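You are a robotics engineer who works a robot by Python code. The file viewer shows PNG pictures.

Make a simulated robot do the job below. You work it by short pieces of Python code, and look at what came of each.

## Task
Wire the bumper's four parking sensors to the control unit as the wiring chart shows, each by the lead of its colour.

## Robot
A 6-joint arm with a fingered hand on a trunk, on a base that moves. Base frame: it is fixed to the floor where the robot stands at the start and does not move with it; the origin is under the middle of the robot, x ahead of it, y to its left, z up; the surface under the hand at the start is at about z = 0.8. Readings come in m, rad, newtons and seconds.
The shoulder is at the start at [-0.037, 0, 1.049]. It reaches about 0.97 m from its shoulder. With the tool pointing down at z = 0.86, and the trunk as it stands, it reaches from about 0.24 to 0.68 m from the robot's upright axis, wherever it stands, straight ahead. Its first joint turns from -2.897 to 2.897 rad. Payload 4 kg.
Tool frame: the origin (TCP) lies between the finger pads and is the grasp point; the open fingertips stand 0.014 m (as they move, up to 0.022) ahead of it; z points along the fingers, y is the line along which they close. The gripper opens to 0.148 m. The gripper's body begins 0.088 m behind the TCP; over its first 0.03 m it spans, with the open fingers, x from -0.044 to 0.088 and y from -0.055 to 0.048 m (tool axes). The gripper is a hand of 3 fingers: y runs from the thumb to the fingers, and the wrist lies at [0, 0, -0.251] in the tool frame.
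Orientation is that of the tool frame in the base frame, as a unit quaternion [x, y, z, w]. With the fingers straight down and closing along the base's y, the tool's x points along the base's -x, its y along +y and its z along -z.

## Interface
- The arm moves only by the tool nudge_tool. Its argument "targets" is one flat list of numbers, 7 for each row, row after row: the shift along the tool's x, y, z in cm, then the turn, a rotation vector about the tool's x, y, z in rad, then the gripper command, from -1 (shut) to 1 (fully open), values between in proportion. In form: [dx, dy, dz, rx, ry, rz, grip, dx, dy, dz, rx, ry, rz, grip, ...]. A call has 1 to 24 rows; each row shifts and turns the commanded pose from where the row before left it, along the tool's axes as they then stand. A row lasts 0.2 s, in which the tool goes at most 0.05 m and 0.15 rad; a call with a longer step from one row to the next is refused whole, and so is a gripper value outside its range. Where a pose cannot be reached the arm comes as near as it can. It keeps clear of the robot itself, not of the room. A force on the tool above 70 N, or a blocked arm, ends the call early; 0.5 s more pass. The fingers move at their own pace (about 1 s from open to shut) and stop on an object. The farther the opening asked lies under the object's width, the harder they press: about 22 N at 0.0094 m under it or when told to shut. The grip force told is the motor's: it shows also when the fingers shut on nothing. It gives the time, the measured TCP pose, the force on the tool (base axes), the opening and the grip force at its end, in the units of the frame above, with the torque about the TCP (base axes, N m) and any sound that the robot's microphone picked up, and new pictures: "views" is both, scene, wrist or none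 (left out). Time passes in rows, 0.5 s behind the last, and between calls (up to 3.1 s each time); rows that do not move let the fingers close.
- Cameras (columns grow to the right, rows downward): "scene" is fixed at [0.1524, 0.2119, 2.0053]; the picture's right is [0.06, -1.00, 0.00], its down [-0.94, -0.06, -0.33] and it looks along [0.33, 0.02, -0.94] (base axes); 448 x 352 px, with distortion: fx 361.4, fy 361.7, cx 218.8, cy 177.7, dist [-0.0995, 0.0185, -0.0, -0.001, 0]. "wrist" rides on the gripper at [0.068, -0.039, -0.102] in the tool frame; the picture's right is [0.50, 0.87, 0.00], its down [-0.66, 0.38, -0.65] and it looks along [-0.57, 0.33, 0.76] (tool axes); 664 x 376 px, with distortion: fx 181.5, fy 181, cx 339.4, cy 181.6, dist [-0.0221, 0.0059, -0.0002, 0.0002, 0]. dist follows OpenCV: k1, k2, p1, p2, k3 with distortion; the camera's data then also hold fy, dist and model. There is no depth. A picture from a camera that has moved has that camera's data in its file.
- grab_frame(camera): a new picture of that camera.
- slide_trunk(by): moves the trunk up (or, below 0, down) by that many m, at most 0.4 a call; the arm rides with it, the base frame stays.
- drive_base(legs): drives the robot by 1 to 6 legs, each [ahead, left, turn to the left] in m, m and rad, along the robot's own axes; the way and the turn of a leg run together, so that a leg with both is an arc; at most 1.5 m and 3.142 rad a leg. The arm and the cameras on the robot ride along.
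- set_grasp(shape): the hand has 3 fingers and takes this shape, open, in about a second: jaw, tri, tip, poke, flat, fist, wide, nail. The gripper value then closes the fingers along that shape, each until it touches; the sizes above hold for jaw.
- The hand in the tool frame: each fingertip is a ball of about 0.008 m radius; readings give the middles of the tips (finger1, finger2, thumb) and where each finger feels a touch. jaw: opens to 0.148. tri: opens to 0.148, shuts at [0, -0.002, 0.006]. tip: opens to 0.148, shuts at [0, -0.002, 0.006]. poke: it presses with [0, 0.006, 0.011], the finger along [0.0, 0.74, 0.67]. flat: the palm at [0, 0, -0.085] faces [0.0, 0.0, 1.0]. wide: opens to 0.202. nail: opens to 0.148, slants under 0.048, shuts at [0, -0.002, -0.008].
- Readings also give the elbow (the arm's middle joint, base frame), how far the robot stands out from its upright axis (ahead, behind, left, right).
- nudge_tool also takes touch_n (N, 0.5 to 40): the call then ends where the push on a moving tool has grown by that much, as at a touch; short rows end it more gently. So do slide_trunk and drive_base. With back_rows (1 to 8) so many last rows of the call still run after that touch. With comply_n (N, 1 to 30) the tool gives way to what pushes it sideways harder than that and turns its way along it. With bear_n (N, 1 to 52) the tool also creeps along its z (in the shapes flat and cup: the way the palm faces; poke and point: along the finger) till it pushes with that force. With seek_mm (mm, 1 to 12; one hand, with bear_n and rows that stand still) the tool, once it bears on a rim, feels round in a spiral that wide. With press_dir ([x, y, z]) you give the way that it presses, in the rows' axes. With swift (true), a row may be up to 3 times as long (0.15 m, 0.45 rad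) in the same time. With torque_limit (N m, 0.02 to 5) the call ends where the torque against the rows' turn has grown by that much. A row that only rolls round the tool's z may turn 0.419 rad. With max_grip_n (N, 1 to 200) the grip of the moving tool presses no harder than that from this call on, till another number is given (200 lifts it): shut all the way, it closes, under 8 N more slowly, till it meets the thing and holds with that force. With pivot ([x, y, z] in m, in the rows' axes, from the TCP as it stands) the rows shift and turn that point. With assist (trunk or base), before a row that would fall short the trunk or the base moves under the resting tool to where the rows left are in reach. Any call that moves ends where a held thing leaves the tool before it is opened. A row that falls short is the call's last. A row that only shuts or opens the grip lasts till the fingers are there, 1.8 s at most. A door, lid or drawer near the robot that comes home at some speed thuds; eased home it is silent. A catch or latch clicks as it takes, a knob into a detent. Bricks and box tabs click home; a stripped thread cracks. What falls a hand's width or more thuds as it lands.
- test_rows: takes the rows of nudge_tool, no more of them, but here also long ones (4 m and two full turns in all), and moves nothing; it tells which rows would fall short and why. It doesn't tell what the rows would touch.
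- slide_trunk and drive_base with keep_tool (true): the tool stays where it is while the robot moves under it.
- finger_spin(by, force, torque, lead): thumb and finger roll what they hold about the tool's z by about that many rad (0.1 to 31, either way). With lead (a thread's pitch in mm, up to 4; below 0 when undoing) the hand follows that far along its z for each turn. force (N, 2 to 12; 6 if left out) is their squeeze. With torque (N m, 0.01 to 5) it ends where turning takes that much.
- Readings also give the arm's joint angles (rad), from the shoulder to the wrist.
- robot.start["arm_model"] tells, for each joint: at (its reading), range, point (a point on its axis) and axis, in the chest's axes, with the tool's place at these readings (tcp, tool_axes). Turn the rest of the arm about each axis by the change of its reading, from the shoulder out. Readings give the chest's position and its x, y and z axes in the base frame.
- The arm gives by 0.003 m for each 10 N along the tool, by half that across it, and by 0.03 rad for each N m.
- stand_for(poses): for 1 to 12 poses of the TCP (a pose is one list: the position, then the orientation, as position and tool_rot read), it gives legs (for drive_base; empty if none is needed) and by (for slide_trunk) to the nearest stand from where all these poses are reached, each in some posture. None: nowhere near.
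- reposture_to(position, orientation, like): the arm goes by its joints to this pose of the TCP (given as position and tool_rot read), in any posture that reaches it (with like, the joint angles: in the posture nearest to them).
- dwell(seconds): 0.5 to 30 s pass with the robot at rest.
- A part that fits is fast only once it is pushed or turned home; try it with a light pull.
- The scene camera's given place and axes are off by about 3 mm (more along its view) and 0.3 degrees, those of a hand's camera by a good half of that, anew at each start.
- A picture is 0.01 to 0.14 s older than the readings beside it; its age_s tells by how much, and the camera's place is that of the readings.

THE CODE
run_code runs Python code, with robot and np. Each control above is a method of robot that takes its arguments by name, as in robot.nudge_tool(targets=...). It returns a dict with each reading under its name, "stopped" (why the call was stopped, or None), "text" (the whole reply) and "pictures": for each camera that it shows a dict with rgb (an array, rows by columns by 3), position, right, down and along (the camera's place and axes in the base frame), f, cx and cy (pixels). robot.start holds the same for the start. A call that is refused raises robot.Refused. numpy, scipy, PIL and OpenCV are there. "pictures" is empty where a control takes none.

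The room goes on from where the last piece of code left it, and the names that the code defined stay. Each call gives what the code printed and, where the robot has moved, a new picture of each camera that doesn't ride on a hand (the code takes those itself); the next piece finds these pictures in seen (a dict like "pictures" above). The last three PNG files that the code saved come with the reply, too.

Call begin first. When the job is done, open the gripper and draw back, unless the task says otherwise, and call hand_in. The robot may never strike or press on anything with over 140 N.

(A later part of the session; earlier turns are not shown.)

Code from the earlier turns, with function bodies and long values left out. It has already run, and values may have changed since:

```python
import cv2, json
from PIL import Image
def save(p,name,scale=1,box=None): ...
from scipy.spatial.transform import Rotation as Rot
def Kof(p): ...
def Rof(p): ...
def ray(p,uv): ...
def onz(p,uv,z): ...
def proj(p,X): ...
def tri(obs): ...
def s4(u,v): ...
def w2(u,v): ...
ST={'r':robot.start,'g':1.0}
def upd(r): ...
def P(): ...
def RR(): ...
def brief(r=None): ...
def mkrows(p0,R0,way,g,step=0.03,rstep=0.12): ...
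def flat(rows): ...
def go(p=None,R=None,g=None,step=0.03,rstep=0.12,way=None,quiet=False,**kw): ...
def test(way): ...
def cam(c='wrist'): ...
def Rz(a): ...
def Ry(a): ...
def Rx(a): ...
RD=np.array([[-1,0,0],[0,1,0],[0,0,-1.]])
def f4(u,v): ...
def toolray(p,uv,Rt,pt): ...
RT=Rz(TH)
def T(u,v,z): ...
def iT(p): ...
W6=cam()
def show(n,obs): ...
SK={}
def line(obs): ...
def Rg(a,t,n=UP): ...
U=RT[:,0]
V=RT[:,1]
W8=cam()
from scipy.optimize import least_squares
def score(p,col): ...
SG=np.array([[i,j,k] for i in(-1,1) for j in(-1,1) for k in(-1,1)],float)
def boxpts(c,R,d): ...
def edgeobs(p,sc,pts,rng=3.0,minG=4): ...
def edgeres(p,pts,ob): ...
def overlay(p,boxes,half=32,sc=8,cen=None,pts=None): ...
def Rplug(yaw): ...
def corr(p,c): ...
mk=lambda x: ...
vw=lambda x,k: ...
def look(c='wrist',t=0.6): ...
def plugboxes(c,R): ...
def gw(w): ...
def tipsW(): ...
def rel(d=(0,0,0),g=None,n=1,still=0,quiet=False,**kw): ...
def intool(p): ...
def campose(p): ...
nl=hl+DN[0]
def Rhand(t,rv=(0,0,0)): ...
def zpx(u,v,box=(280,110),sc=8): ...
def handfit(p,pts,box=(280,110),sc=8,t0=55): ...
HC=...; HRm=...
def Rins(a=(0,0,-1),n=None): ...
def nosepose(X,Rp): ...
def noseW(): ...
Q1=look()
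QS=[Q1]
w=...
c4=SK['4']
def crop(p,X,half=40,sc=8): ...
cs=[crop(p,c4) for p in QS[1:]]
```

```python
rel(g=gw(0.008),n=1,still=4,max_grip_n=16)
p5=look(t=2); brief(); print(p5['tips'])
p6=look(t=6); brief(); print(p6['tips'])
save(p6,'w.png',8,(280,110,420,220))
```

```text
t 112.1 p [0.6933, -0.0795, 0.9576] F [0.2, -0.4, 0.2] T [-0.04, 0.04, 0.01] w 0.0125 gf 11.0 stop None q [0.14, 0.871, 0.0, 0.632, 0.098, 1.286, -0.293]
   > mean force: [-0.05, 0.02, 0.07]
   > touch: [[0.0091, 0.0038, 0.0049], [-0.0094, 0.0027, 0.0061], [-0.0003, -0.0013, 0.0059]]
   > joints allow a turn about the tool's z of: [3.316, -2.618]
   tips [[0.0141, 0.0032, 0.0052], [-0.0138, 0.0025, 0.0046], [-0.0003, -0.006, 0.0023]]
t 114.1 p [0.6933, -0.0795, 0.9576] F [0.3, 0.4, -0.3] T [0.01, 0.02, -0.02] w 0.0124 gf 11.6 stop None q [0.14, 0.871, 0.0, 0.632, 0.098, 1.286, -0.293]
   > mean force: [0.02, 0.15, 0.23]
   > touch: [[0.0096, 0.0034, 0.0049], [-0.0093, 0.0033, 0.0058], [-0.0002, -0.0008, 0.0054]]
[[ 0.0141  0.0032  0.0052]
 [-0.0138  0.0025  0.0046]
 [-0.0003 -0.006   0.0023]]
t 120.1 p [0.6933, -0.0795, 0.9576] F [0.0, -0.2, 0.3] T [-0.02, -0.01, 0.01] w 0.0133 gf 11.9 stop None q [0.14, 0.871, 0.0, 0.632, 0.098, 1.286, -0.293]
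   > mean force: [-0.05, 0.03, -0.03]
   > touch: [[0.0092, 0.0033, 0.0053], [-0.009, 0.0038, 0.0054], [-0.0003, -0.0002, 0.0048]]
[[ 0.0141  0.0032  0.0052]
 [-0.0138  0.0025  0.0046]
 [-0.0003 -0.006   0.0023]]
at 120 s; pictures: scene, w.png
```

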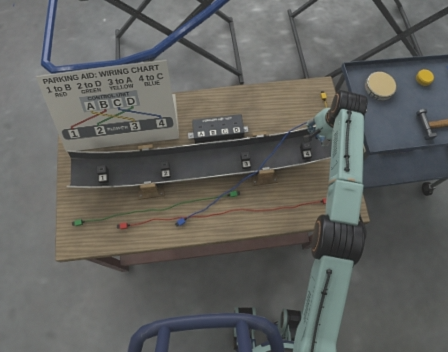

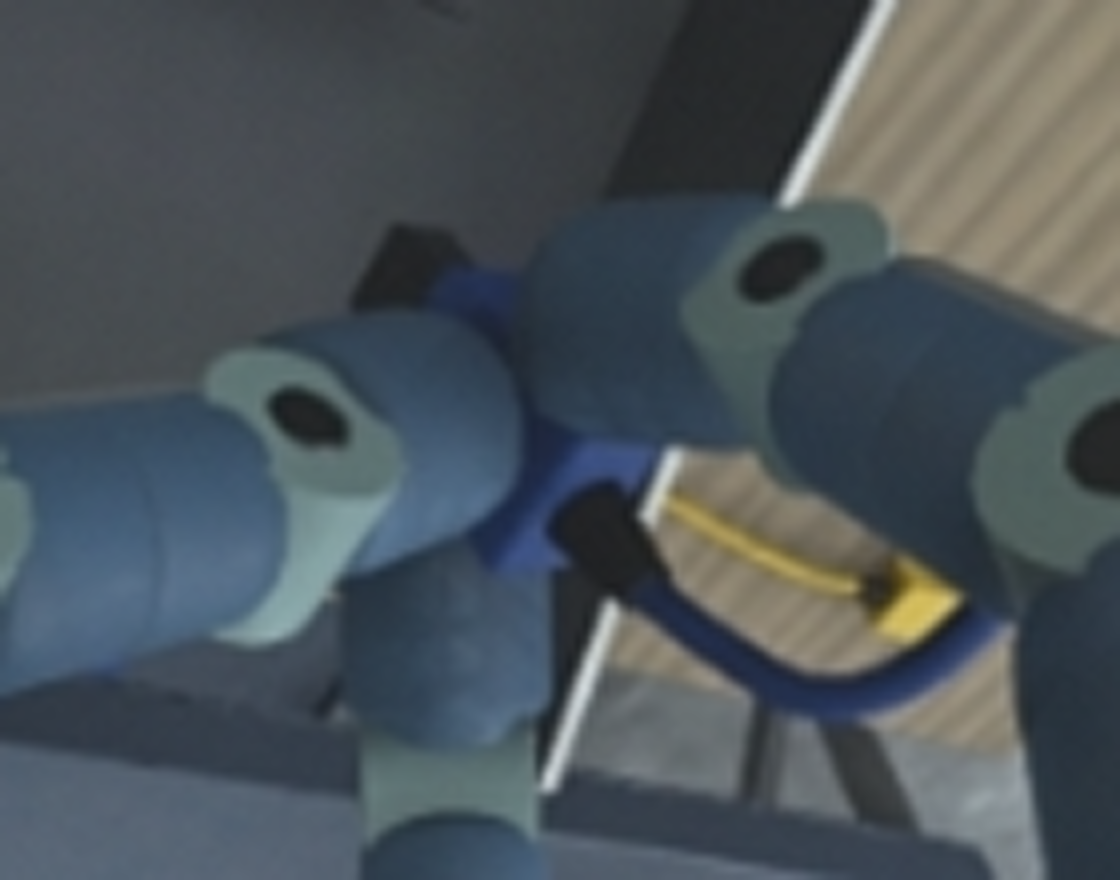

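```python
RC=np.array([[-1,1,0],[1,1,0],[1,-1,0],[-1,-1,0]],float)/2   # near-left, far-left, far-right, near-right  (u,v)
def rect(c,R,du,dv): return c+(RC*[du,dv,0])@R.T
data=[(QS[1],(302,57),[(315,260),(372,278),(308,403),(256,383)],[(292,182),(442,237),(335,450),(187,418)]),
(QS[2],(279,34),[(299,243),(375,270),(313,428),(242,400)],[(257,128),(460,225),(348,497),(150,440)]),
(QS[4],(292,49),[(330,265),(402,302),(340,433),(268,402)],[(290,168),(488,265),(375,507),(186,420)])]
def f(x):
    R=RT@Rot.from_rotvec(x[3:6]).as_matrix();out=[]
    for k,(p,b,r1,r2) in enumerate(data):
        c=x[:3]+x[10+3*k:13+3*k]
        out+=[(proj(p,rect(c,R,x[6],x[7]))-[zpx(*q,b,8) for q in r1]).ravel()/.4,(proj(p,rect(c,R,x[8],x[9]))-[zpx(*q,b,8) for q in r2]).ravel()/.4]
    return np.concatenate(out+[x[10:]/0.0006])
r=least_squares(f,np.r_[SK['4'],0,0,0,.008,.014,.024,.026,np.zeros(9)],x_scale=1e-3);x=r.x
print(iT(x[:3]),np.degrees(x[3:6]),x[6:10]*1000,np.round(x[10:]*1000,1),np.std(r.fun))
print(show('4',[(W6,w2(257,310)),(Q1,w2(686,275)),(QS[4],w2(667,185)),(QS[1],zpx(313,331,(302,57))),(W8,w2(80,440))]))
S4=x[:3].copy();RS4=RT@Rot.from_rotvec(x[3:6]).as_matrix()
# front rim: rays onto the plane u=0.598
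def onu(p,uv,u):
    o=iT(p['position']);d=iT(ray(p,uv));return o+d*(u-o[0])/d[0]
for uv in [(20,366),(100,378),(200,392),(320,409),(500,457),(600,487),(760,537),(850,566)]: print('W8',onu(W8,w2(*uv),0.598))
for uv in [(0,211),(150,199),(300,190),(600,183),(850,183),(1100,184),(1320,187)]: print('W6',onu(W6,w2(*uv),0.598))
for uv in [(543,10),(520,100),(497,200),(478,300)]: print('Q',iT(onz(QS[4],w2(*uv),0.89)))
```

```text
[ 0.6623 -0.1822  0.8807] [ 0.7335 -2.1035  0.7168] [ 8.9079 15.7119 24.0937 28.7222] [ 0.4  0.2  0.3 -0.6 -0.1 -0.6  0.1 -0.1  0.3] 0.7784980684942453
4 [ 0.6611 -0.1814  0.8825] [[np.float64(2.5), np.float64(-0.1)], [np.float64(0.6), np.float64(0.9)], [np.float64(-0.5), np.float64(-0.9)], [np.float64(-0.0), np.float64(-0.2)], [np.float64(-3.0), np.float64(-0.2)]]
[ 0.6833 -0.0555  0.8825]
W8 [ 0.598  -0.1771  0.8822]
W8 [ 0.598  -0.1565  0.8789]
W8 [ 0.598  -0.1258  0.8728]
W8 [ 0.598  -0.0796  0.8634]
W8 [0.598  0.0207 0.8601]
W8 [0.598  0.092  0.8606]
W8 [0.598  0.2379 0.8645]
W8 [0.598  0.3446 0.8686]
W6 [ 0.598  -0.238   0.8981]
W6 [ 0.598  -0.1981  0.8752]
W6 [ 0.598  -0.1323  0.8593]
W6 [0.598  0.0343 0.853 ]
W6 [0.598  0.1734 0.8548]
W6 [0.598  0.3132 0.8557]
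W6 [0.598  0.4124 0.8688]
Q [ 0.601  -0.1492  0.89  ]
Q [ 0.5995 -0.1757  0.89  ]
Q [ 0.5981 -0.2138  0.89  ]
Q [ 0.5977 -0.2664  0.89  ]
at 120 s; pictures: none, as the robot has not moved
```

```python
rel(g=-1,n=1,still=3,max_grip_n=15)
HC,HRm=handfit(p6,{'rtf':(492,570),'rtn':(578,440),'rbn':(665,450),'ftn':(450,265),'ntn':(398,222),'nbn':(447,230),'boot':(640,592)})
go(*nosepose(S4+[0,0,0.03],Rins()),step=0.012,rstep=0.06)
go(*nosepose(S4+[0,0,0.012],Rins()),step=0.005)
p7=look(); brief(); print(p7['tips'])
def zoom(p,name='w.png',box=(300,110,390,200),sc=12,gam=0.7,boxes=(),pts=None,ret=False):
    im=p['rgb'][box[1]:box[3],box[0]:box[2]];im=(255*(im/255.)**gam).astype(np.uint8)
    im=np.ascontiguousarray(cv2.resize(im,None,fx=sc,fy=sc,interpolation=cv2.INTER_CUBIC))
    for q,b,col in boxes:
        uv=(proj(q,b)-box[:2]+.5)*sc-.5
        E=[(i,j) for i in range(8) for j in range(i) if np.abs(SG[i]-SG[j]).sum()==2] if len(b)==8 else [(i,(i+1)%len(b)) for i in range(len(b))]
        for i,j in E: cv2.line(im,tuple(np.round(uv[i]).astype(int).tolist()),tuple(np.round(uv[j]).astype(int).tolist()),col,1,cv2.LINE_AA)
    if ret: return im
    Image.fromarray(im).save(name)
def both(p,S,name='w2.png',RS=None,ret=False,sc=12):
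    RS=RT if RS is None else RS
    return zoom(p,name,boxes=[(intool(p),b,(255,255,255)) for b in plugboxes(HC,HRm)]+[(p,rect(S,RS,.0089,.0157),(255,255,0)),(p,rect(S,RS,.024,.0287),(255,255,0))],ret=ret,sc=sc)
zoom(p7);both(p7,S4)
```

```text
t 121.2 p [0.6933, -0.0795, 0.9576] F [-0.4, 0.6, -1.5] T [0.01, 0.02, 0.01] w 0.0132 gf 15.2 stop None q [0.14, 0.871, 0.0, 0.632, 0.098, 1.286, -0.293]
   > mean force: [0.34, 0.21, 0.01]
   > touch: [[0.0089, 0.003, 0.0054], [-0.0088, 0.0034, 0.0045], [0.0001, -0.0004, 0.0053]]
   > joints allow a turn about the tool's z of: [3.316, -2.618]
   tips [[0.0141, 0.0032, 0.0052], [-0.0138, 0.0025, 0.0046], [0.0002, -0.0055, 0.0011]]
center [-0.441   2.6014 10.6416] t 55.97353764344231 roll,yaw deg [-0.2891  1.7498] res [-1.9  2.2  1.2  0.3  1.7 -1.9 -0.5  0.5  1.3 -0.1 -0.5 -0.6 -1.  -0.9
 -1.  -0.1  0.6]
t 123.0 p [0.6744, -0.0568, 0.9392] F [-0.4, -0.3, -0.5] T [-0.01, 0.0, 0.01] w 0.0126 gf 14.7 stop None q [0.161, 0.539, 0.0, 1.438, 0.52, 0.482, -0.726]
   > touch: [[0.009, 0.0042, 0.005], [-0.0096, 0.0043, 0.005], [0.0003, 0.0002, 0.0051]]
   > joints allow a turn about the tool's z of: [3.665, -2.269]
   err mm [-2.2  0.5 -1.4] deg [-0.1   0.25 -0.05]
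t 124.3 p [0.68, -0.0581, 0.923] F [-0.5, -0.2, 0.5] T [0.01, 0.0, 0.02] w 0.0119 gf 15.4 stop None q [0.162, 0.567, 0.0, 1.445, 0.581, 0.452, -0.785]
   > touch: [[0.0093, 0.004, 0.0038], [-0.0095, 0.0043, 0.005], [0.0004, -0.0004, 0.0047]]
   > joints allow a turn about the tool's z of: [3.665, -2.269]
   err mm [ 3.4 -0.8  0.4] deg [ 0.26 -0.05 -0.04]
t 124.9 p [0.6798, -0.0584, 0.9231] F [-0.4, -0.4, -0.1] T [-0.03, 0.01, -0.01] w 0.0119 gf 15.3 stop None q [0.162, 0.567, 0.0, 1.445, 0.583, 0.452, -0.787]
   > mean force: [-0.44, 0.08, -0.08]
   > touch: [[0.0092, 0.0034, 0.005], [-0.0087, 0.0036, 0.0053], [-0.0007, 0.0006, 0.0048]]
[[ 0.0132  0.004   0.0054]
 [-0.0138  0.004   0.0045]
 [ 0.0008 -0.0052  0.0021]]
at 125 s; pictures: scene, w.png, w2.png
```

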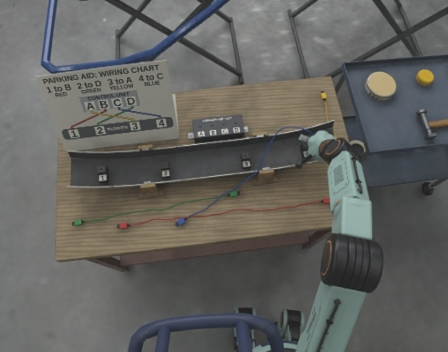

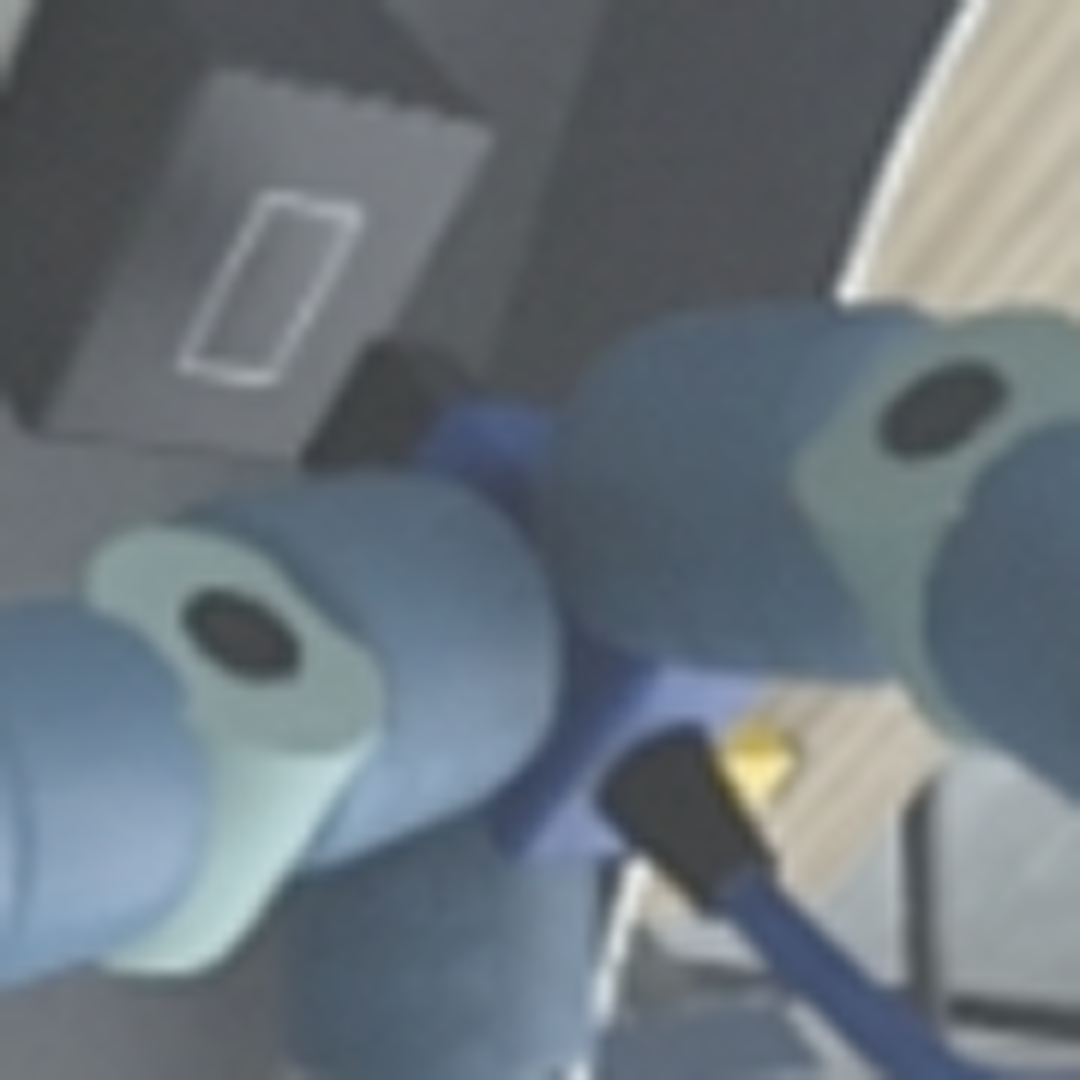

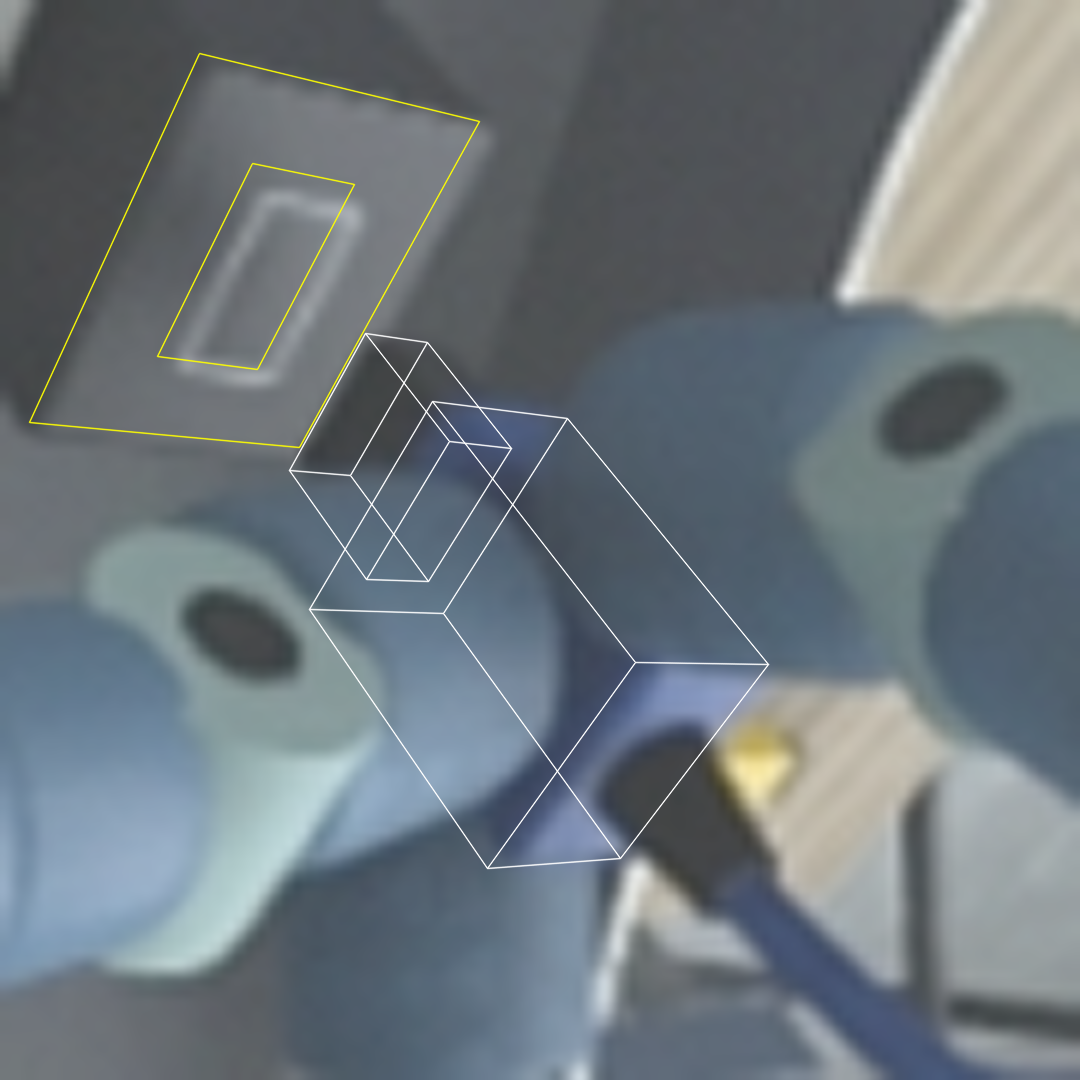

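```python
ZB=(300,110)
def zp(u,v): return zpx(u,v,ZB,12)
def lateral(p,uv,h):
    R=p['tR'];q=intool(p);d=R.T@np.array([0,0,-1.]);N=HC+HRm[:,0]*nl+h*d
    o=q['position'];r=ray(q,uv);S=o+r*((N-o)@d)/(r@d);return R@(S-N)
def noseZ(p):
    c,R=campose(p);N=HC+HRm[:,0]*nl;return np.array([(c+R@N)[2],(p['tp']+p['tR']@N)[2]])
HC,HRm=handfit(p7,{'rtf':(497,862),'rtn':(640,668),'rbn':(770,672),'ftn':(442,402),'ntn':(370,338),'nbn':(440,345),'boot':(745,888)},ZB,12)
print(noseZ(p7)); h=noseZ(p7).mean()-0.8815
d=lateral(p7,zp(270,288),h); print(h,iT(d))
rel(d+[0,0,-(h-0.004)],n=3,quiet=True)
p8=look(); print(noseZ(p8)); zoom(p8); both(p8,S4)
```

```text
center [-0.4     3.3777 10.842 ] t 55.45659246398978 roll,yaw deg [-0.7089  1.6958] res [ 0.5  1.6  1.1 -0.2  1.5 -1.1 -0.   0.6  0.6 -0.3 -0.8 -0.1 -3.  -0.5
 -0.2 -0.2  0.6]
[0.8936 0.8935]
0.012053222432350075 [-0.0016  0.0008  0.    ]
[0.8855 0.8863]
at 126 s; pictures: scene, w.png, w2.png
```

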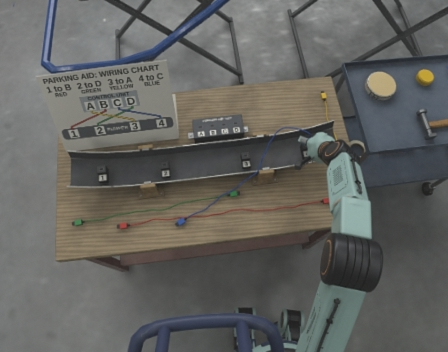

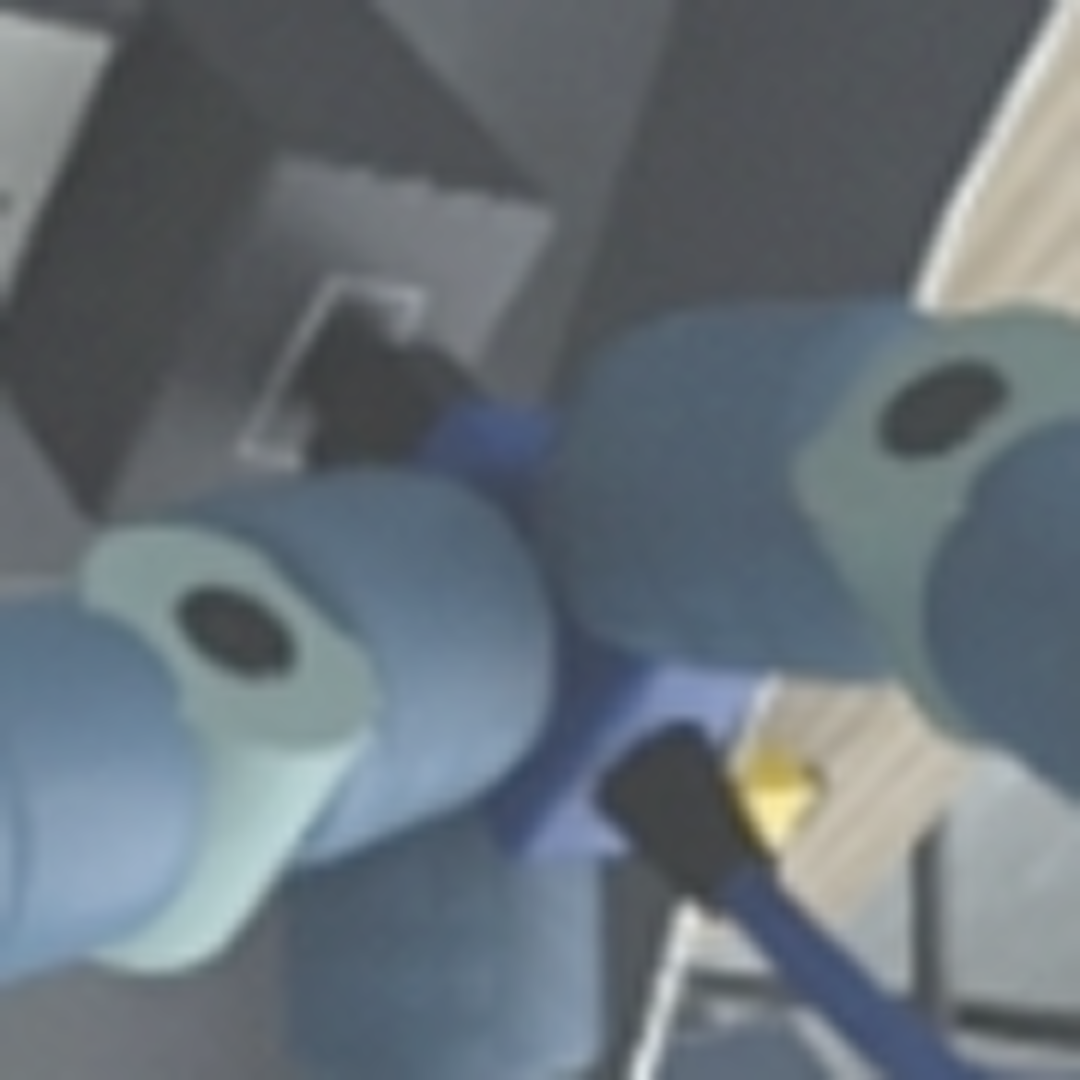

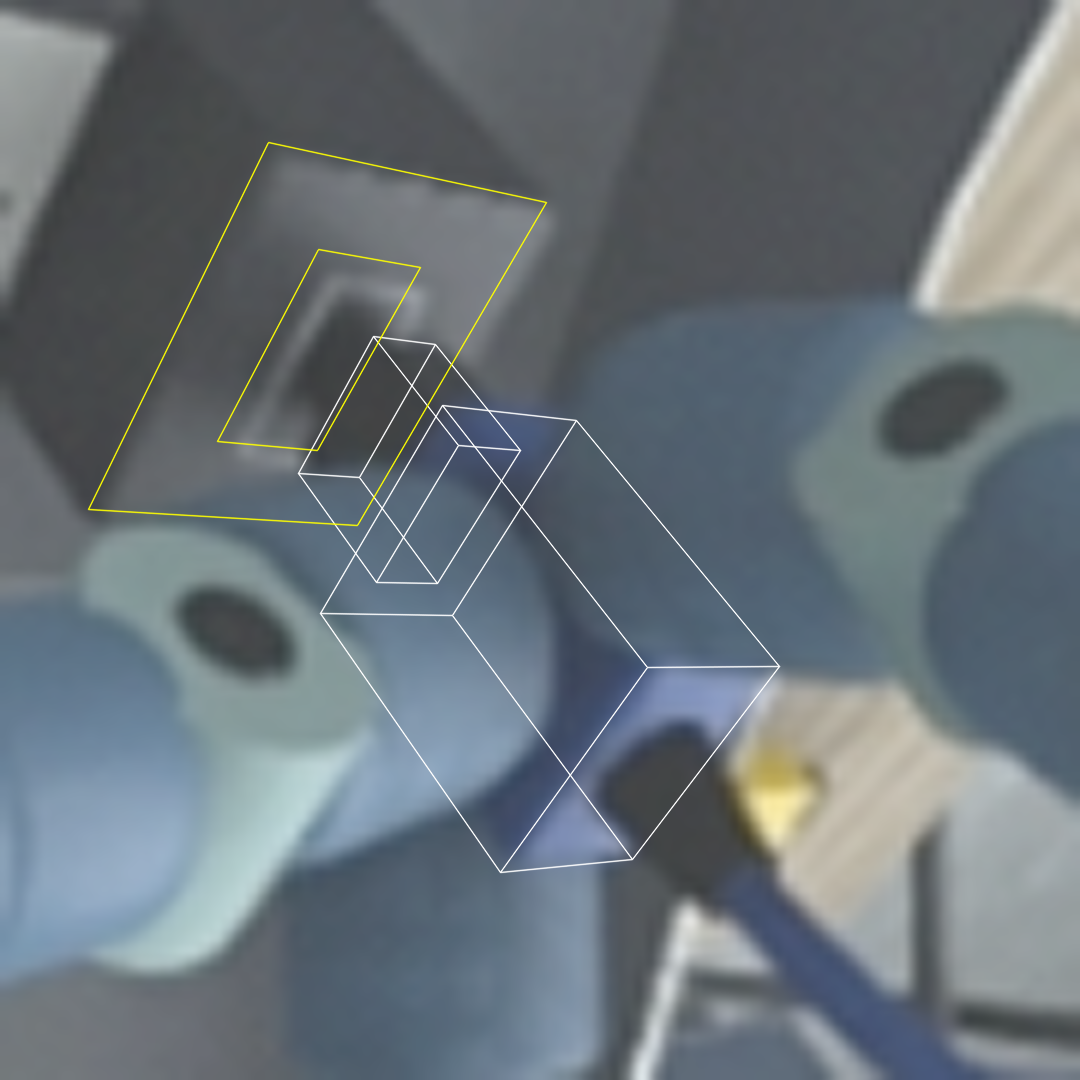

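```python
h=noseZ(p8).mean()-0.8815
d=lateral(p8,zp(333,372),h); print(h,iT(d))
rel(d,n=1,still=1,quiet=True)
rel([0,0,-0.012],n=12,touch_n=3)
p9=look(); brief(); print(noseZ(p9)); zoom(p9)
```

```text
0.004368188513752758 [-0.     -0.0003  0.    ]
t 128.2 p [0.6766, -0.0573, 0.9145] F [0.3, -0.4, 0.8] T [-0.01, -0.05, -0.03] w 0.0115 gf 15.6 stop stopped in row 4: the force on the tool changed by as much as was asked; the commanded pose now lies on the row's line, as far along as the tool got q [0.162, 0.572, 0.0, 1.464, 0.613, 0.431, -0.819]
   > touch: [[0.0089, 0.0041, 0.0056], [-0.0082, 0.004, 0.0053], [-0.0004, -0.0002, 0.0059]]
   > joints allow a turn about the tool's z of: [3.84, -2.094]
   > stopped in row 4: the force on the tool changed by as much as was asked; the commanded pose now lies on the row's line, as far along as the tool got
   tips [[0.0132, 0.004, 0.0054], [-0.0136, 0.0036, 0.0046], [-0.0001, -0.0047, 0.0019]]
t 128.8 p [0.6766, -0.0573, 0.9145] F [0.5, -0.2, 0.6] T [0.02, -0.06, 0.03] w 0.0114 gf 15.0 stop None q [0.162, 0.572, 0.0, 1.464, 0.611, 0.431, -0.819]
   > mean force: [0.11, 0.3, 1.44]
   > touch: [[0.0089, 0.0032, 0.0045], [-0.0087, 0.0041, 0.0049], [-0.0005, 0.0003, 0.0064]]
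[0.8844 0.8849]
at 129 s; pictures: scene, w.png
```

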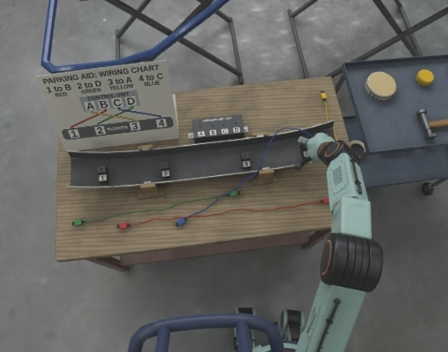

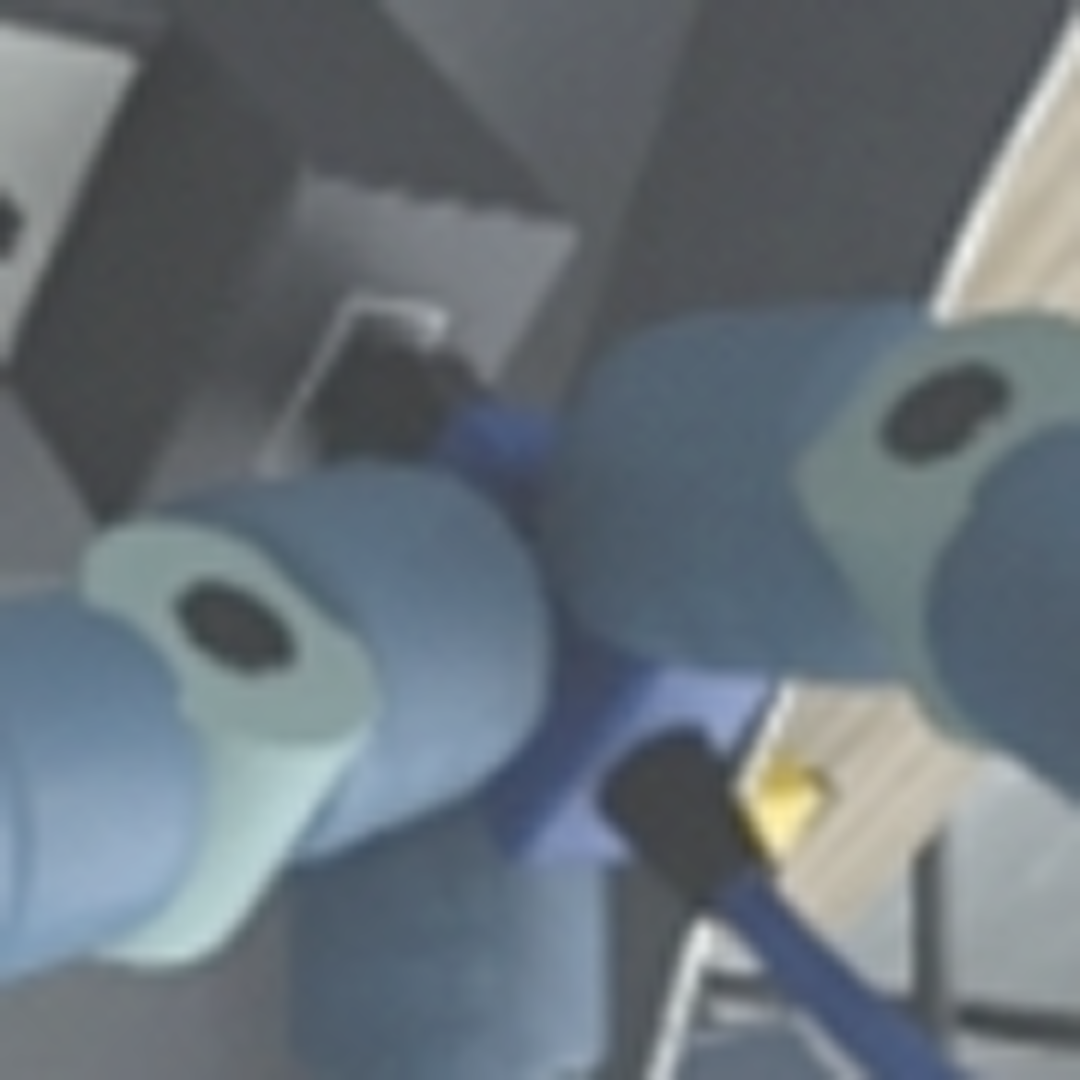

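```python
d=lateral(p9,zp(353,395),0); print(iT(d))
rel([0,0,0.002],quiet=True)
rel(d,n=1,still=1,quiet=True)
rel([0,0,-0.010],n=10,touch_n=4)
p10=look(); brief(); print(noseZ(p10)); zoom(p10)
```

```text
[-0.0017  0.001   0.    ]
t 131.5 p [0.6739, -0.0567, 0.9142] F [0.5, -0.4, 2.5] T [-0.01, -0.04, 0.01] w 0.0126 gf 15.2 stop stopped in row 6: the force on the tool changed by as much as was asked; the commanded pose now lies on the row's line, as far along as the tool got q [0.162, 0.569, 0.0, 1.473, 0.616, 0.428, -0.826]
   > touch: [[0.0092, 0.0027, 0.0054], [-0.0095, 0.0034, 0.0051], [-0.0007, -0.0006, 0.0056]]
   > joints allow a turn about the tool's z of: [3.84, -2.094]
   > stopped in row 6: the force on the tool changed by as much as was asked; the commanded pose now lies on the row's line, as far along as the tool got
   tips [[0.0141, 0.0027, 0.0054], [-0.0149, 0.0032, 0.0049], [0.0, -0.005, 0.0008]]
t 132.1 p [0.6739, -0.0566, 0.9141] F [0.0, 0.4, 2.1] T [0.01, -0.02, 0.01] w 0.0127 gf 15.2 stop None q [0.162, 0.569, 0.0, 1.473, 0.618, 0.428, -0.826]
   > mean force: [0.42, -0.24, 2.04]
   > touch: [[0.0092, 0.0032, 0.0051], [-0.0092, 0.0025, 0.0046], [-0.0008, -0.0001, 0.0036]]
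[0.8834 0.8845]
at 132 s; pictures: scene, w.png
```

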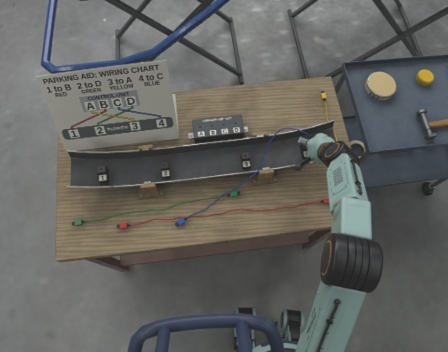

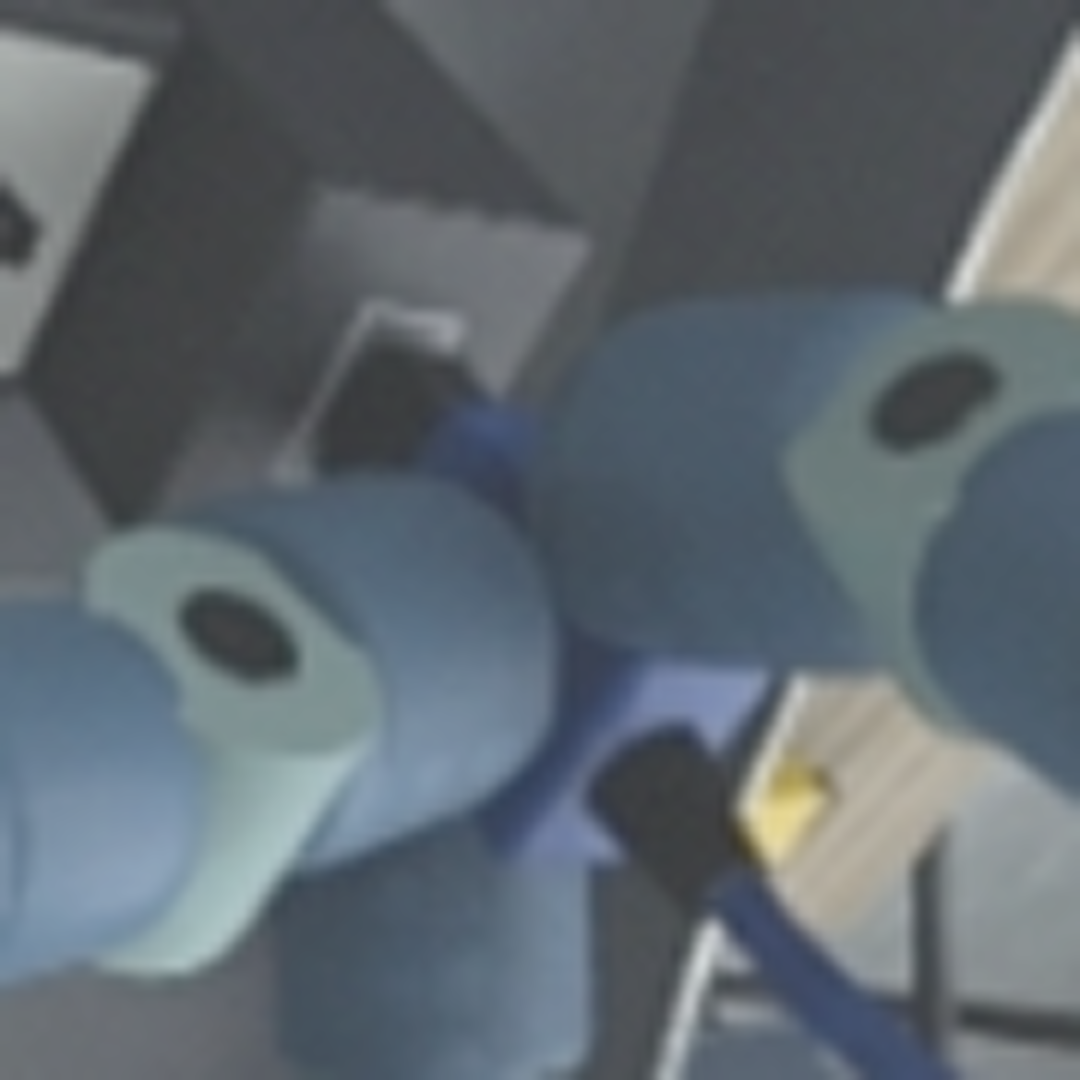

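```python
for k in range(3):
    r=rel([0,0,-0.001],n=1,still=3,quiet=True)
    print(np.round(iT(noseW())*1000,1),np.round(iT(r['mean force']),2),r['wrist_torque'],r['fingertips'],r['stopped'],r.get('sound'))
    if r['mean force'][2]>7: break
p11=look(); brief(); print(noseZ(p11)); zoom(p11)
```

```text
[ 660.2 -180.8  884.3] [-0.28  0.19  2.37] [-0.03, -0.03, -0.01] [[0.0141, 0.0027, 0.0054], [-0.0135, 0.0029, 0.0054], [0.0, -0.005, 0.0008]] None None
[ 660.5 -182.2  883. ] [-0.53 -0.02  4.25] [-0.01, -0.02, 0.0] [[0.0139, 0.0047, 0.0049], [-0.0143, 0.004, 0.0049], [0.0002, -0.0034, 0.0012]] None None
[ 660.7 -182.1  882.8] [-1.33  0.5   6.06] [-0.03, -0.06, -0.01] [[0.0139, 0.0047, 0.0049], [-0.0143, 0.004, 0.0049], [0.0002, -0.0034, 0.0012]] None None
t 136.1 p [0.6743, -0.0579, 0.9124] F [-1.6, 0.3, 6.3] T [0.05, -0.04, 0.02] w 0.0128 gf 15.2 stop None q [0.162, 0.571, 0.0, 1.471, 0.621, 0.424, -0.829]
   > mean force: [-1.27, 0.29, 5.79]
   > touch: [[0.0097, 0.0039, 0.0047], [-0.0084, 0.0044, 0.0054], [0.0002, 0.0009, 0.005]]
[0.884  0.8828]
at 136 s; pictures: scene, w.png
```

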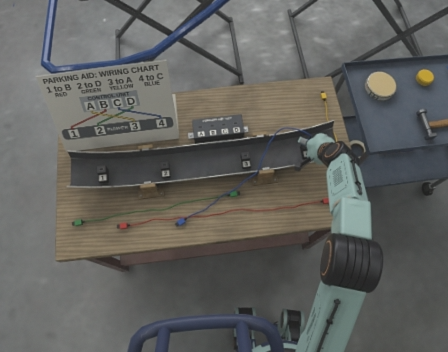

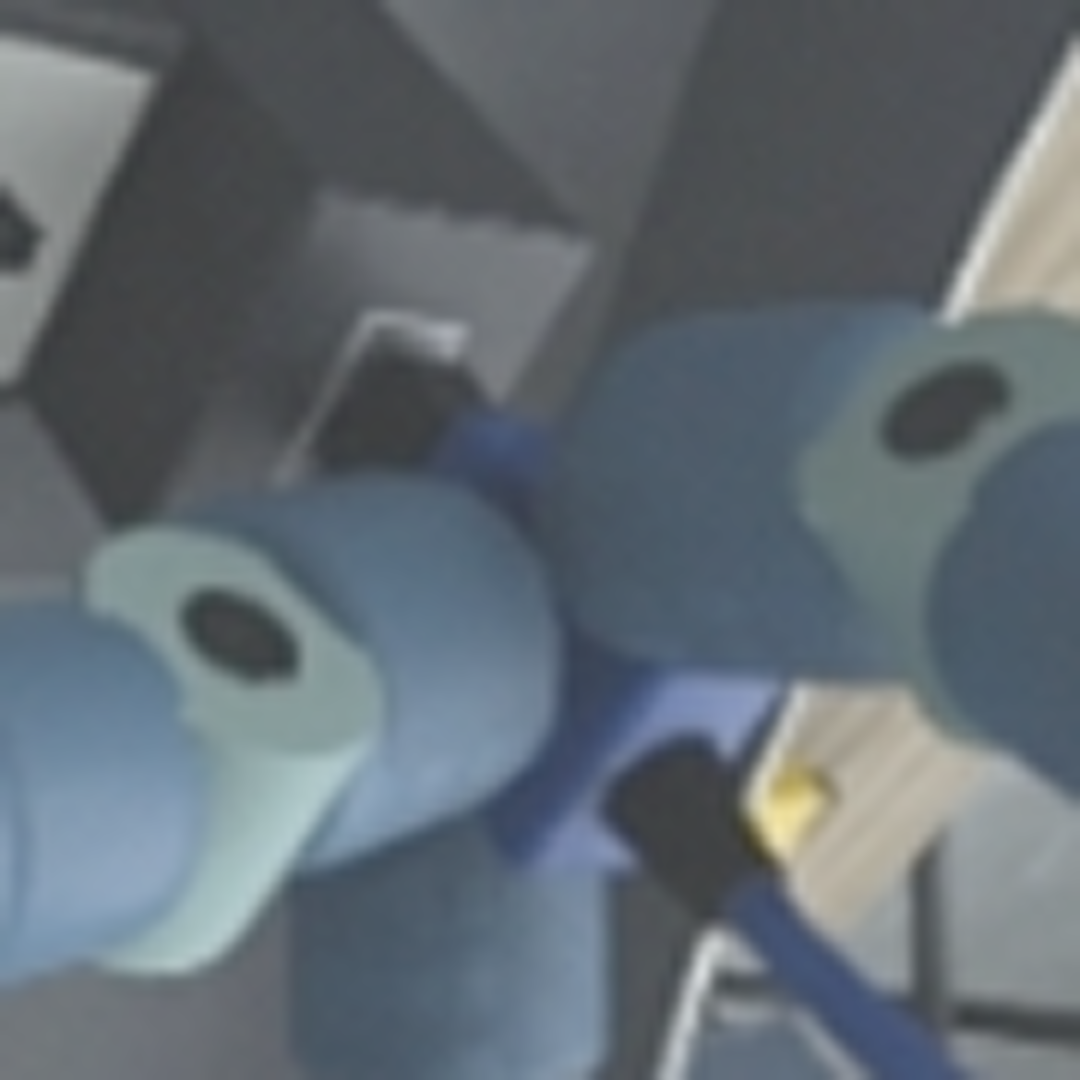

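```python
rel([0,0,0.002],n=1,still=1,quiet=True)
def seek(mm=3,n=12,rows=10):
    pd=(RR().T@np.array([0,0,-1.])).tolist()
    r=upd(robot.nudge_tool(targets=flat([[0,0,0,0,0,0,ST['g']]]*rows),bear_n=n,seek_mm=mm,press_dir=pd))
    brief(r);print(np.round(iT(noseW())*1000,1),r['fingertips']);return r
seek(3,12)
p12=look(); brief(); print(noseZ(p12)); zoom(p12)
```

```text
t 140.3 p [0.6737, -0.0574, 0.9059] F [-0.6, 0.4, 3.1] T [0.05, 0.01, 0.01] w 0.0124 gf 14.8 stop stopped in row 10: it sank and bears again, or is held from two sides; the commanded pose is now the measured one q [0.161, 0.571, 0.0, 1.504, 0.696, 0.382, -0.908]
   > mean force: [-0.91, -0.38, 5.45]
   > touch: [[0.0089, 0.0047, 0.005], [-0.0091, 0.0059, 0.0053], [-0.0001, 0.0002, 0.0062]]
   > joints allow a turn about the tool's z of: [3.84, -2.094]
   > the tool went since the first touch: [-0.0011, 0.0, -0.0073]
   > stopped in row 10: it sank and bears again, or is held from two sides; the commanded pose is now the measured one
[ 660.8 -181.8  876.5] [[0.0141, 0.0051, 0.005], [-0.0143, 0.0045, 0.0046], [-0.0002, -0.0058, 0.0023]]
t 140.9 p [0.6737, -0.0574, 0.9059] F [-0.5, -0.4, 4.5] T [0.0, 0.02, -0.02] w 0.0124 gf 15.0 stop None q [0.161, 0.571, 0.0, 1.504, 0.696, 0.382, -0.906]
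   > mean force: [-1.2, 0.1, 3.75]
   > touch: [[0.0092, 0.0046, 0.0056], [-0.0087, 0.0056, 0.0049], [-0.0004, -0.0006, 0.0058]]
[0.8776 0.8765]
at 141 s; pictures: scene, w.png
```

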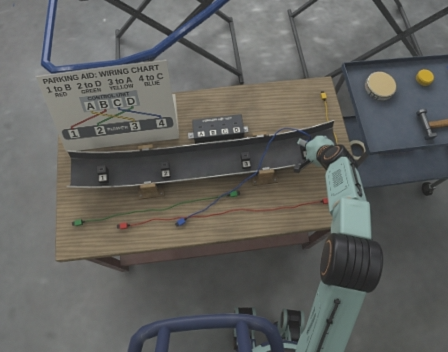

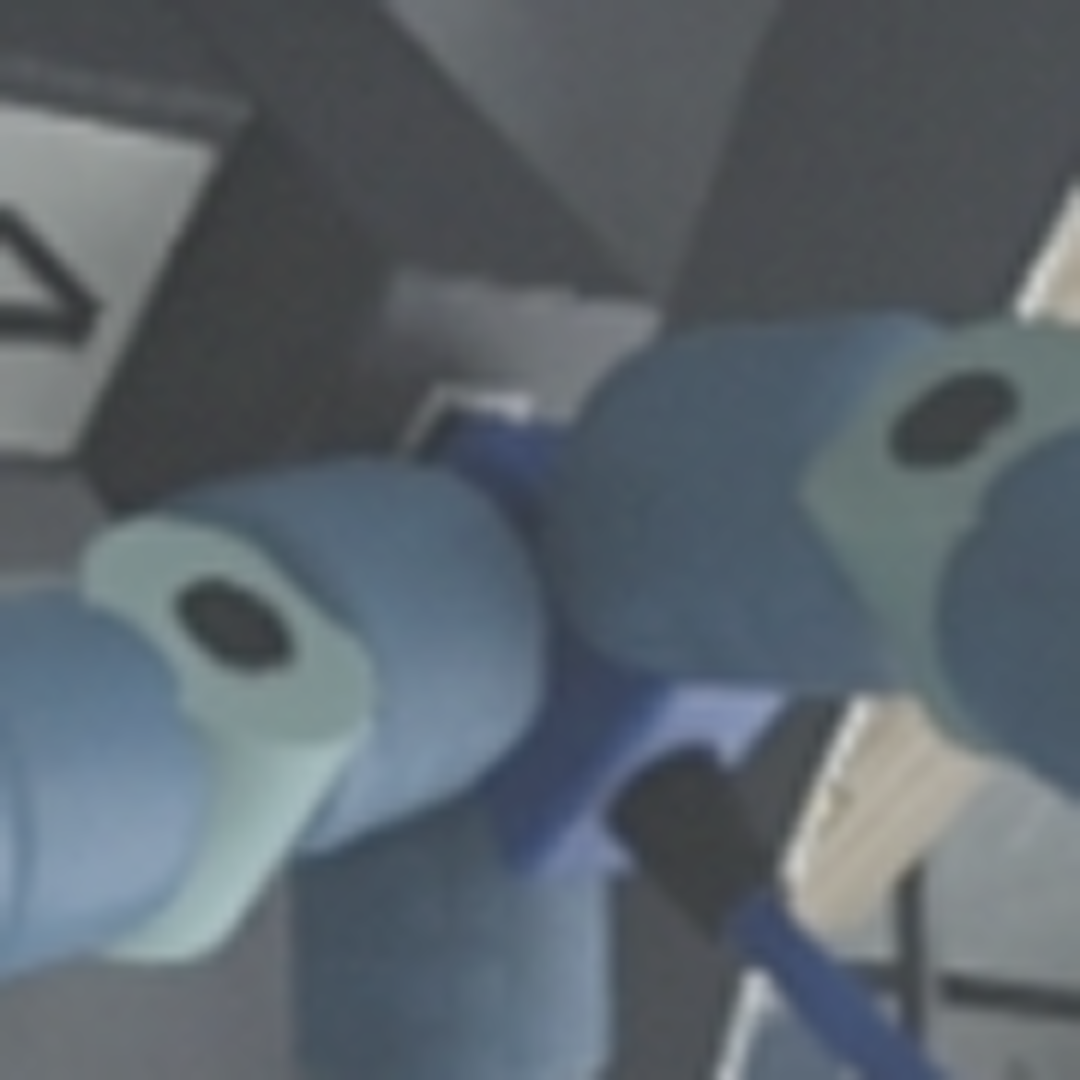

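```python
def push(nmax=12,fmax=20,st=0.001):
    for k in range(nmax):
        r=rel([0,0,-st],n=1,still=3,quiet=True)
        ex=[l for l in r['text'].split('\n') if 'sound' in l or 'click' in l or 'heard' in l]
        print(np.round(iT(noseW())*1000,1),np.round(iT(r['mean force']),2),r['wrist_torque'],np.round(np.array(r['fingertips'])*1000,1).tolist(),r['stopped'],ex)
        if r['mean force'][2]>fmax or ex or r['stopped']: break
push(10,16)
p13=look(); brief(); print(noseZ(p13)); zoom(p13)
```

```text
[ 661.3 -182.   876.6] [0.04 0.66 4.72] [0.01, -0.02, 0.02] [[14.4, 3.9, 5.0], [-13.7, 4.8, 5.0], [0.6, -3.6, 0.6]] None []
[ 660.8 -182.   876.4] [-0.52  0.61  5.69] [0.01, -0.03, 0.0] [[14.4, 3.9, 5.0], [-13.7, 4.8, 5.0], [0.6, -3.6, 0.6]] None []
[ 661.1 -182.   876.1] [-1.66  0.41  7.27] [0.06, -0.02, 0.01] [[14.4, 3.9, 5.0], [-13.7, 4.8, 5.0], [0.6, -3.6, 0.6]] None []
[ 660.9 -182.3  876.3] [-0.83  0.78  7.64] [0.04, 0.0, 0.01] [[14.4, 3.9, 5.0], [-13.7, 4.8, 5.0], [0.6, -3.6, 0.6]] None []
[ 660.5 -182.4  875.9] [-1.48  0.67  8.49] [0.07, 0.0, 0.03] [[14.4, 3.9, 5.0], [-13.7, 4.8, 5.0], [0.6, -3.6, 0.6]] None []
[ 660.9 -181.7  874.9] [-1.97  0.89  8.96] [0.02, -0.04, -0.02] [[14.0, 4.8, 5.2], [-13.9, 5.2, 5.1], [0.6, -3.6, 0.6]] None []
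[ 660.3 -182.3  872.6] [-1.79  0.83  8.83] [0.06, -0.07, 0.0] [[14.0, 4.8, 5.2], [-13.9, 5.2, 5.1], [0.6, -3.6, 0.6]] None ['heard: snap']
t 149.0 p [0.6733, -0.058, 0.9019] F [-1.1, -0.7, 7.7] T [0.05, -0.06, 0.01] w 0.0143 gf 15.0 stop None q [0.162, 0.576, 0.0, 1.506, 0.717, 0.374, -0.929]
   > mean force: [-1.43, 0.4, 8.48]
   > touch: [[0.0089, 0.0047, 0.0051], [-0.0094, 0.0052, 0.0048], [-0.0002, 0.0008, 0.0052]]
[0.8743 0.8725]
at 149 s; pictures: scene, w.png
```

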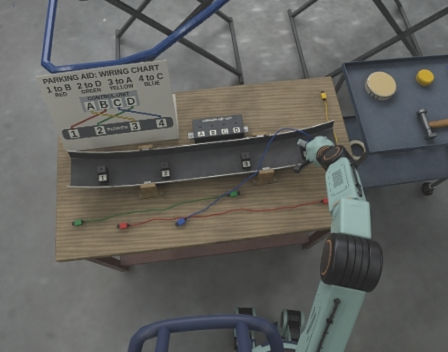

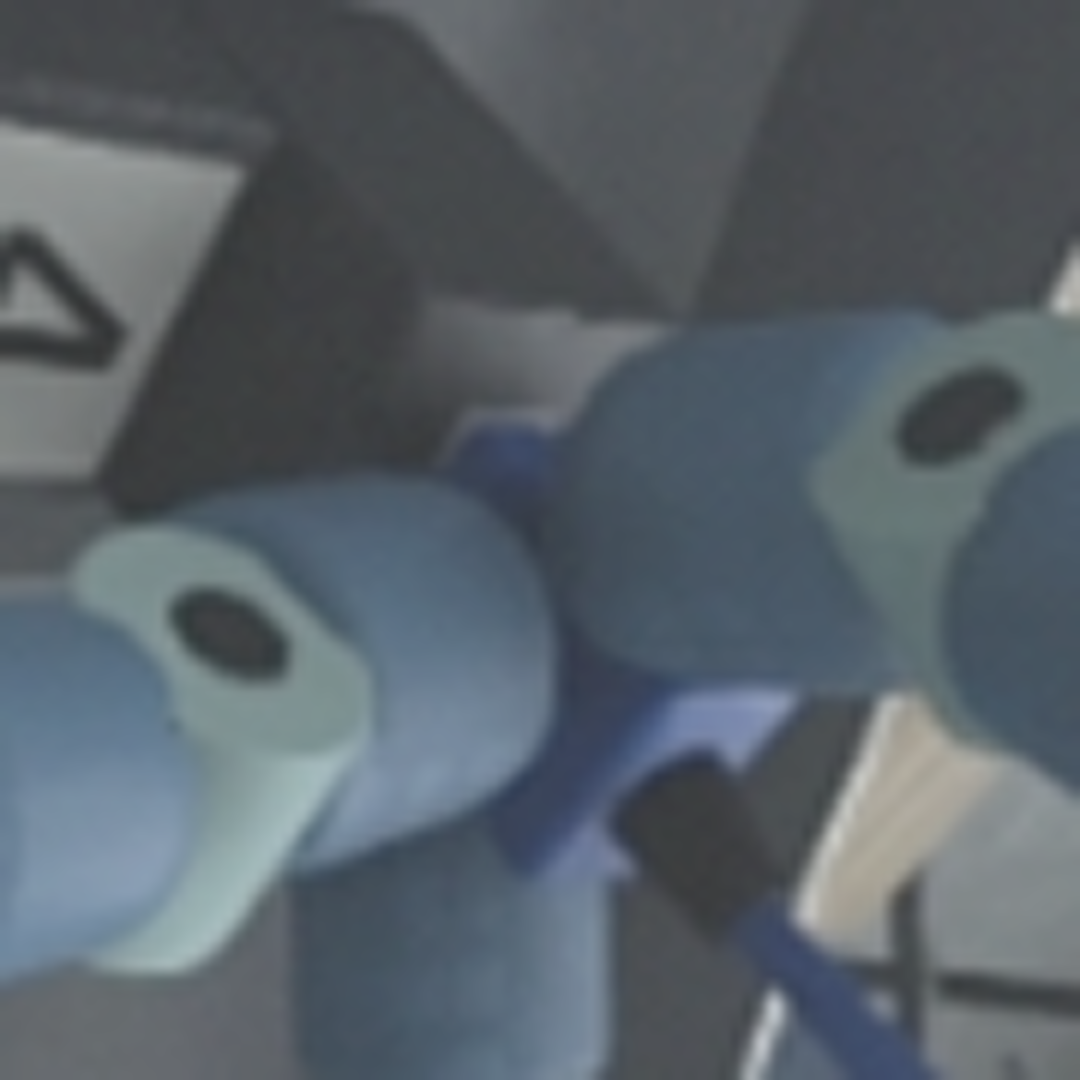

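```python
push(3,12)
def pull(fmin=-3,nmax=14):
    for k in range(nmax):
        r=rel([0,0,0.001],n=1,still=2,quiet=True)
        ex=[l for l in r['text'].split('\n') if 'heard' in l]
        print(np.round(iT(noseW())*1000,1),np.round(iT(r['mean force']),2),r['stopped'],ex)
        if r['mean force'][2]<fmin or ex or r['stopped']: break
pull(-2.5,12)
p14=look(); zoom(p14)
```

```text
[ 658.8 -181.3  872.2] [-0.81  0.82  8.99] [0.05, -0.06, 0.01] [[14.0, 4.8, 5.2], [-13.9, 5.2, 5.1], [0.3, -5.6, 2.0]] None []
[ 659.3 -180.9  871.8] [-1.77  0.33 10.27] [-0.02, -0.08, -0.01] [[14.0, 4.8, 5.2], [-13.9, 5.2, 5.1], [0.3, -5.6, 2.0]] None []
[ 660.3 -180.7  871.4] [-2.5   0.22 10.8 ] [0.01, -0.08, 0.04] [[14.0, 4.8, 5.2], [-13.9, 5.2, 5.1], [0.3, -5.6, 2.0]] None []
[ 660.2 -180.7  871.4] [-2.55 -0.69 10.87] None []
[ 660.1 -180.4  871.5] [-2.75 -0.27  7.74] None []
[ 660.  -180.6  871.5] [-3.14  0.31  7.06] None []
[ 659.9 -180.7  871.7] [-2.88  0.43  5.56] None []
[ 659.7 -180.7  871.8] [-0.94  0.46  3.58] None []
[ 658.9 -182.1  872.6] [-1.72  0.43  2.16] None []
[ 658.8 -182.1  872.8] [-0.24  0.15  0.45] None []
[ 659.  -182.2  872.9] [-1.93  0.18 -0.15] None []
[ 660.5 -181.5  873.1] [-1.6  -0.68  0.02] None []
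[ 660.1 -180.9  873.3] [-0.95  0.03 -0.02] None []
[ 660.4 -180.3  875.2] [-0.3   0.11 -2.79] None []
at 161 s; pictures: scene, w.png
```

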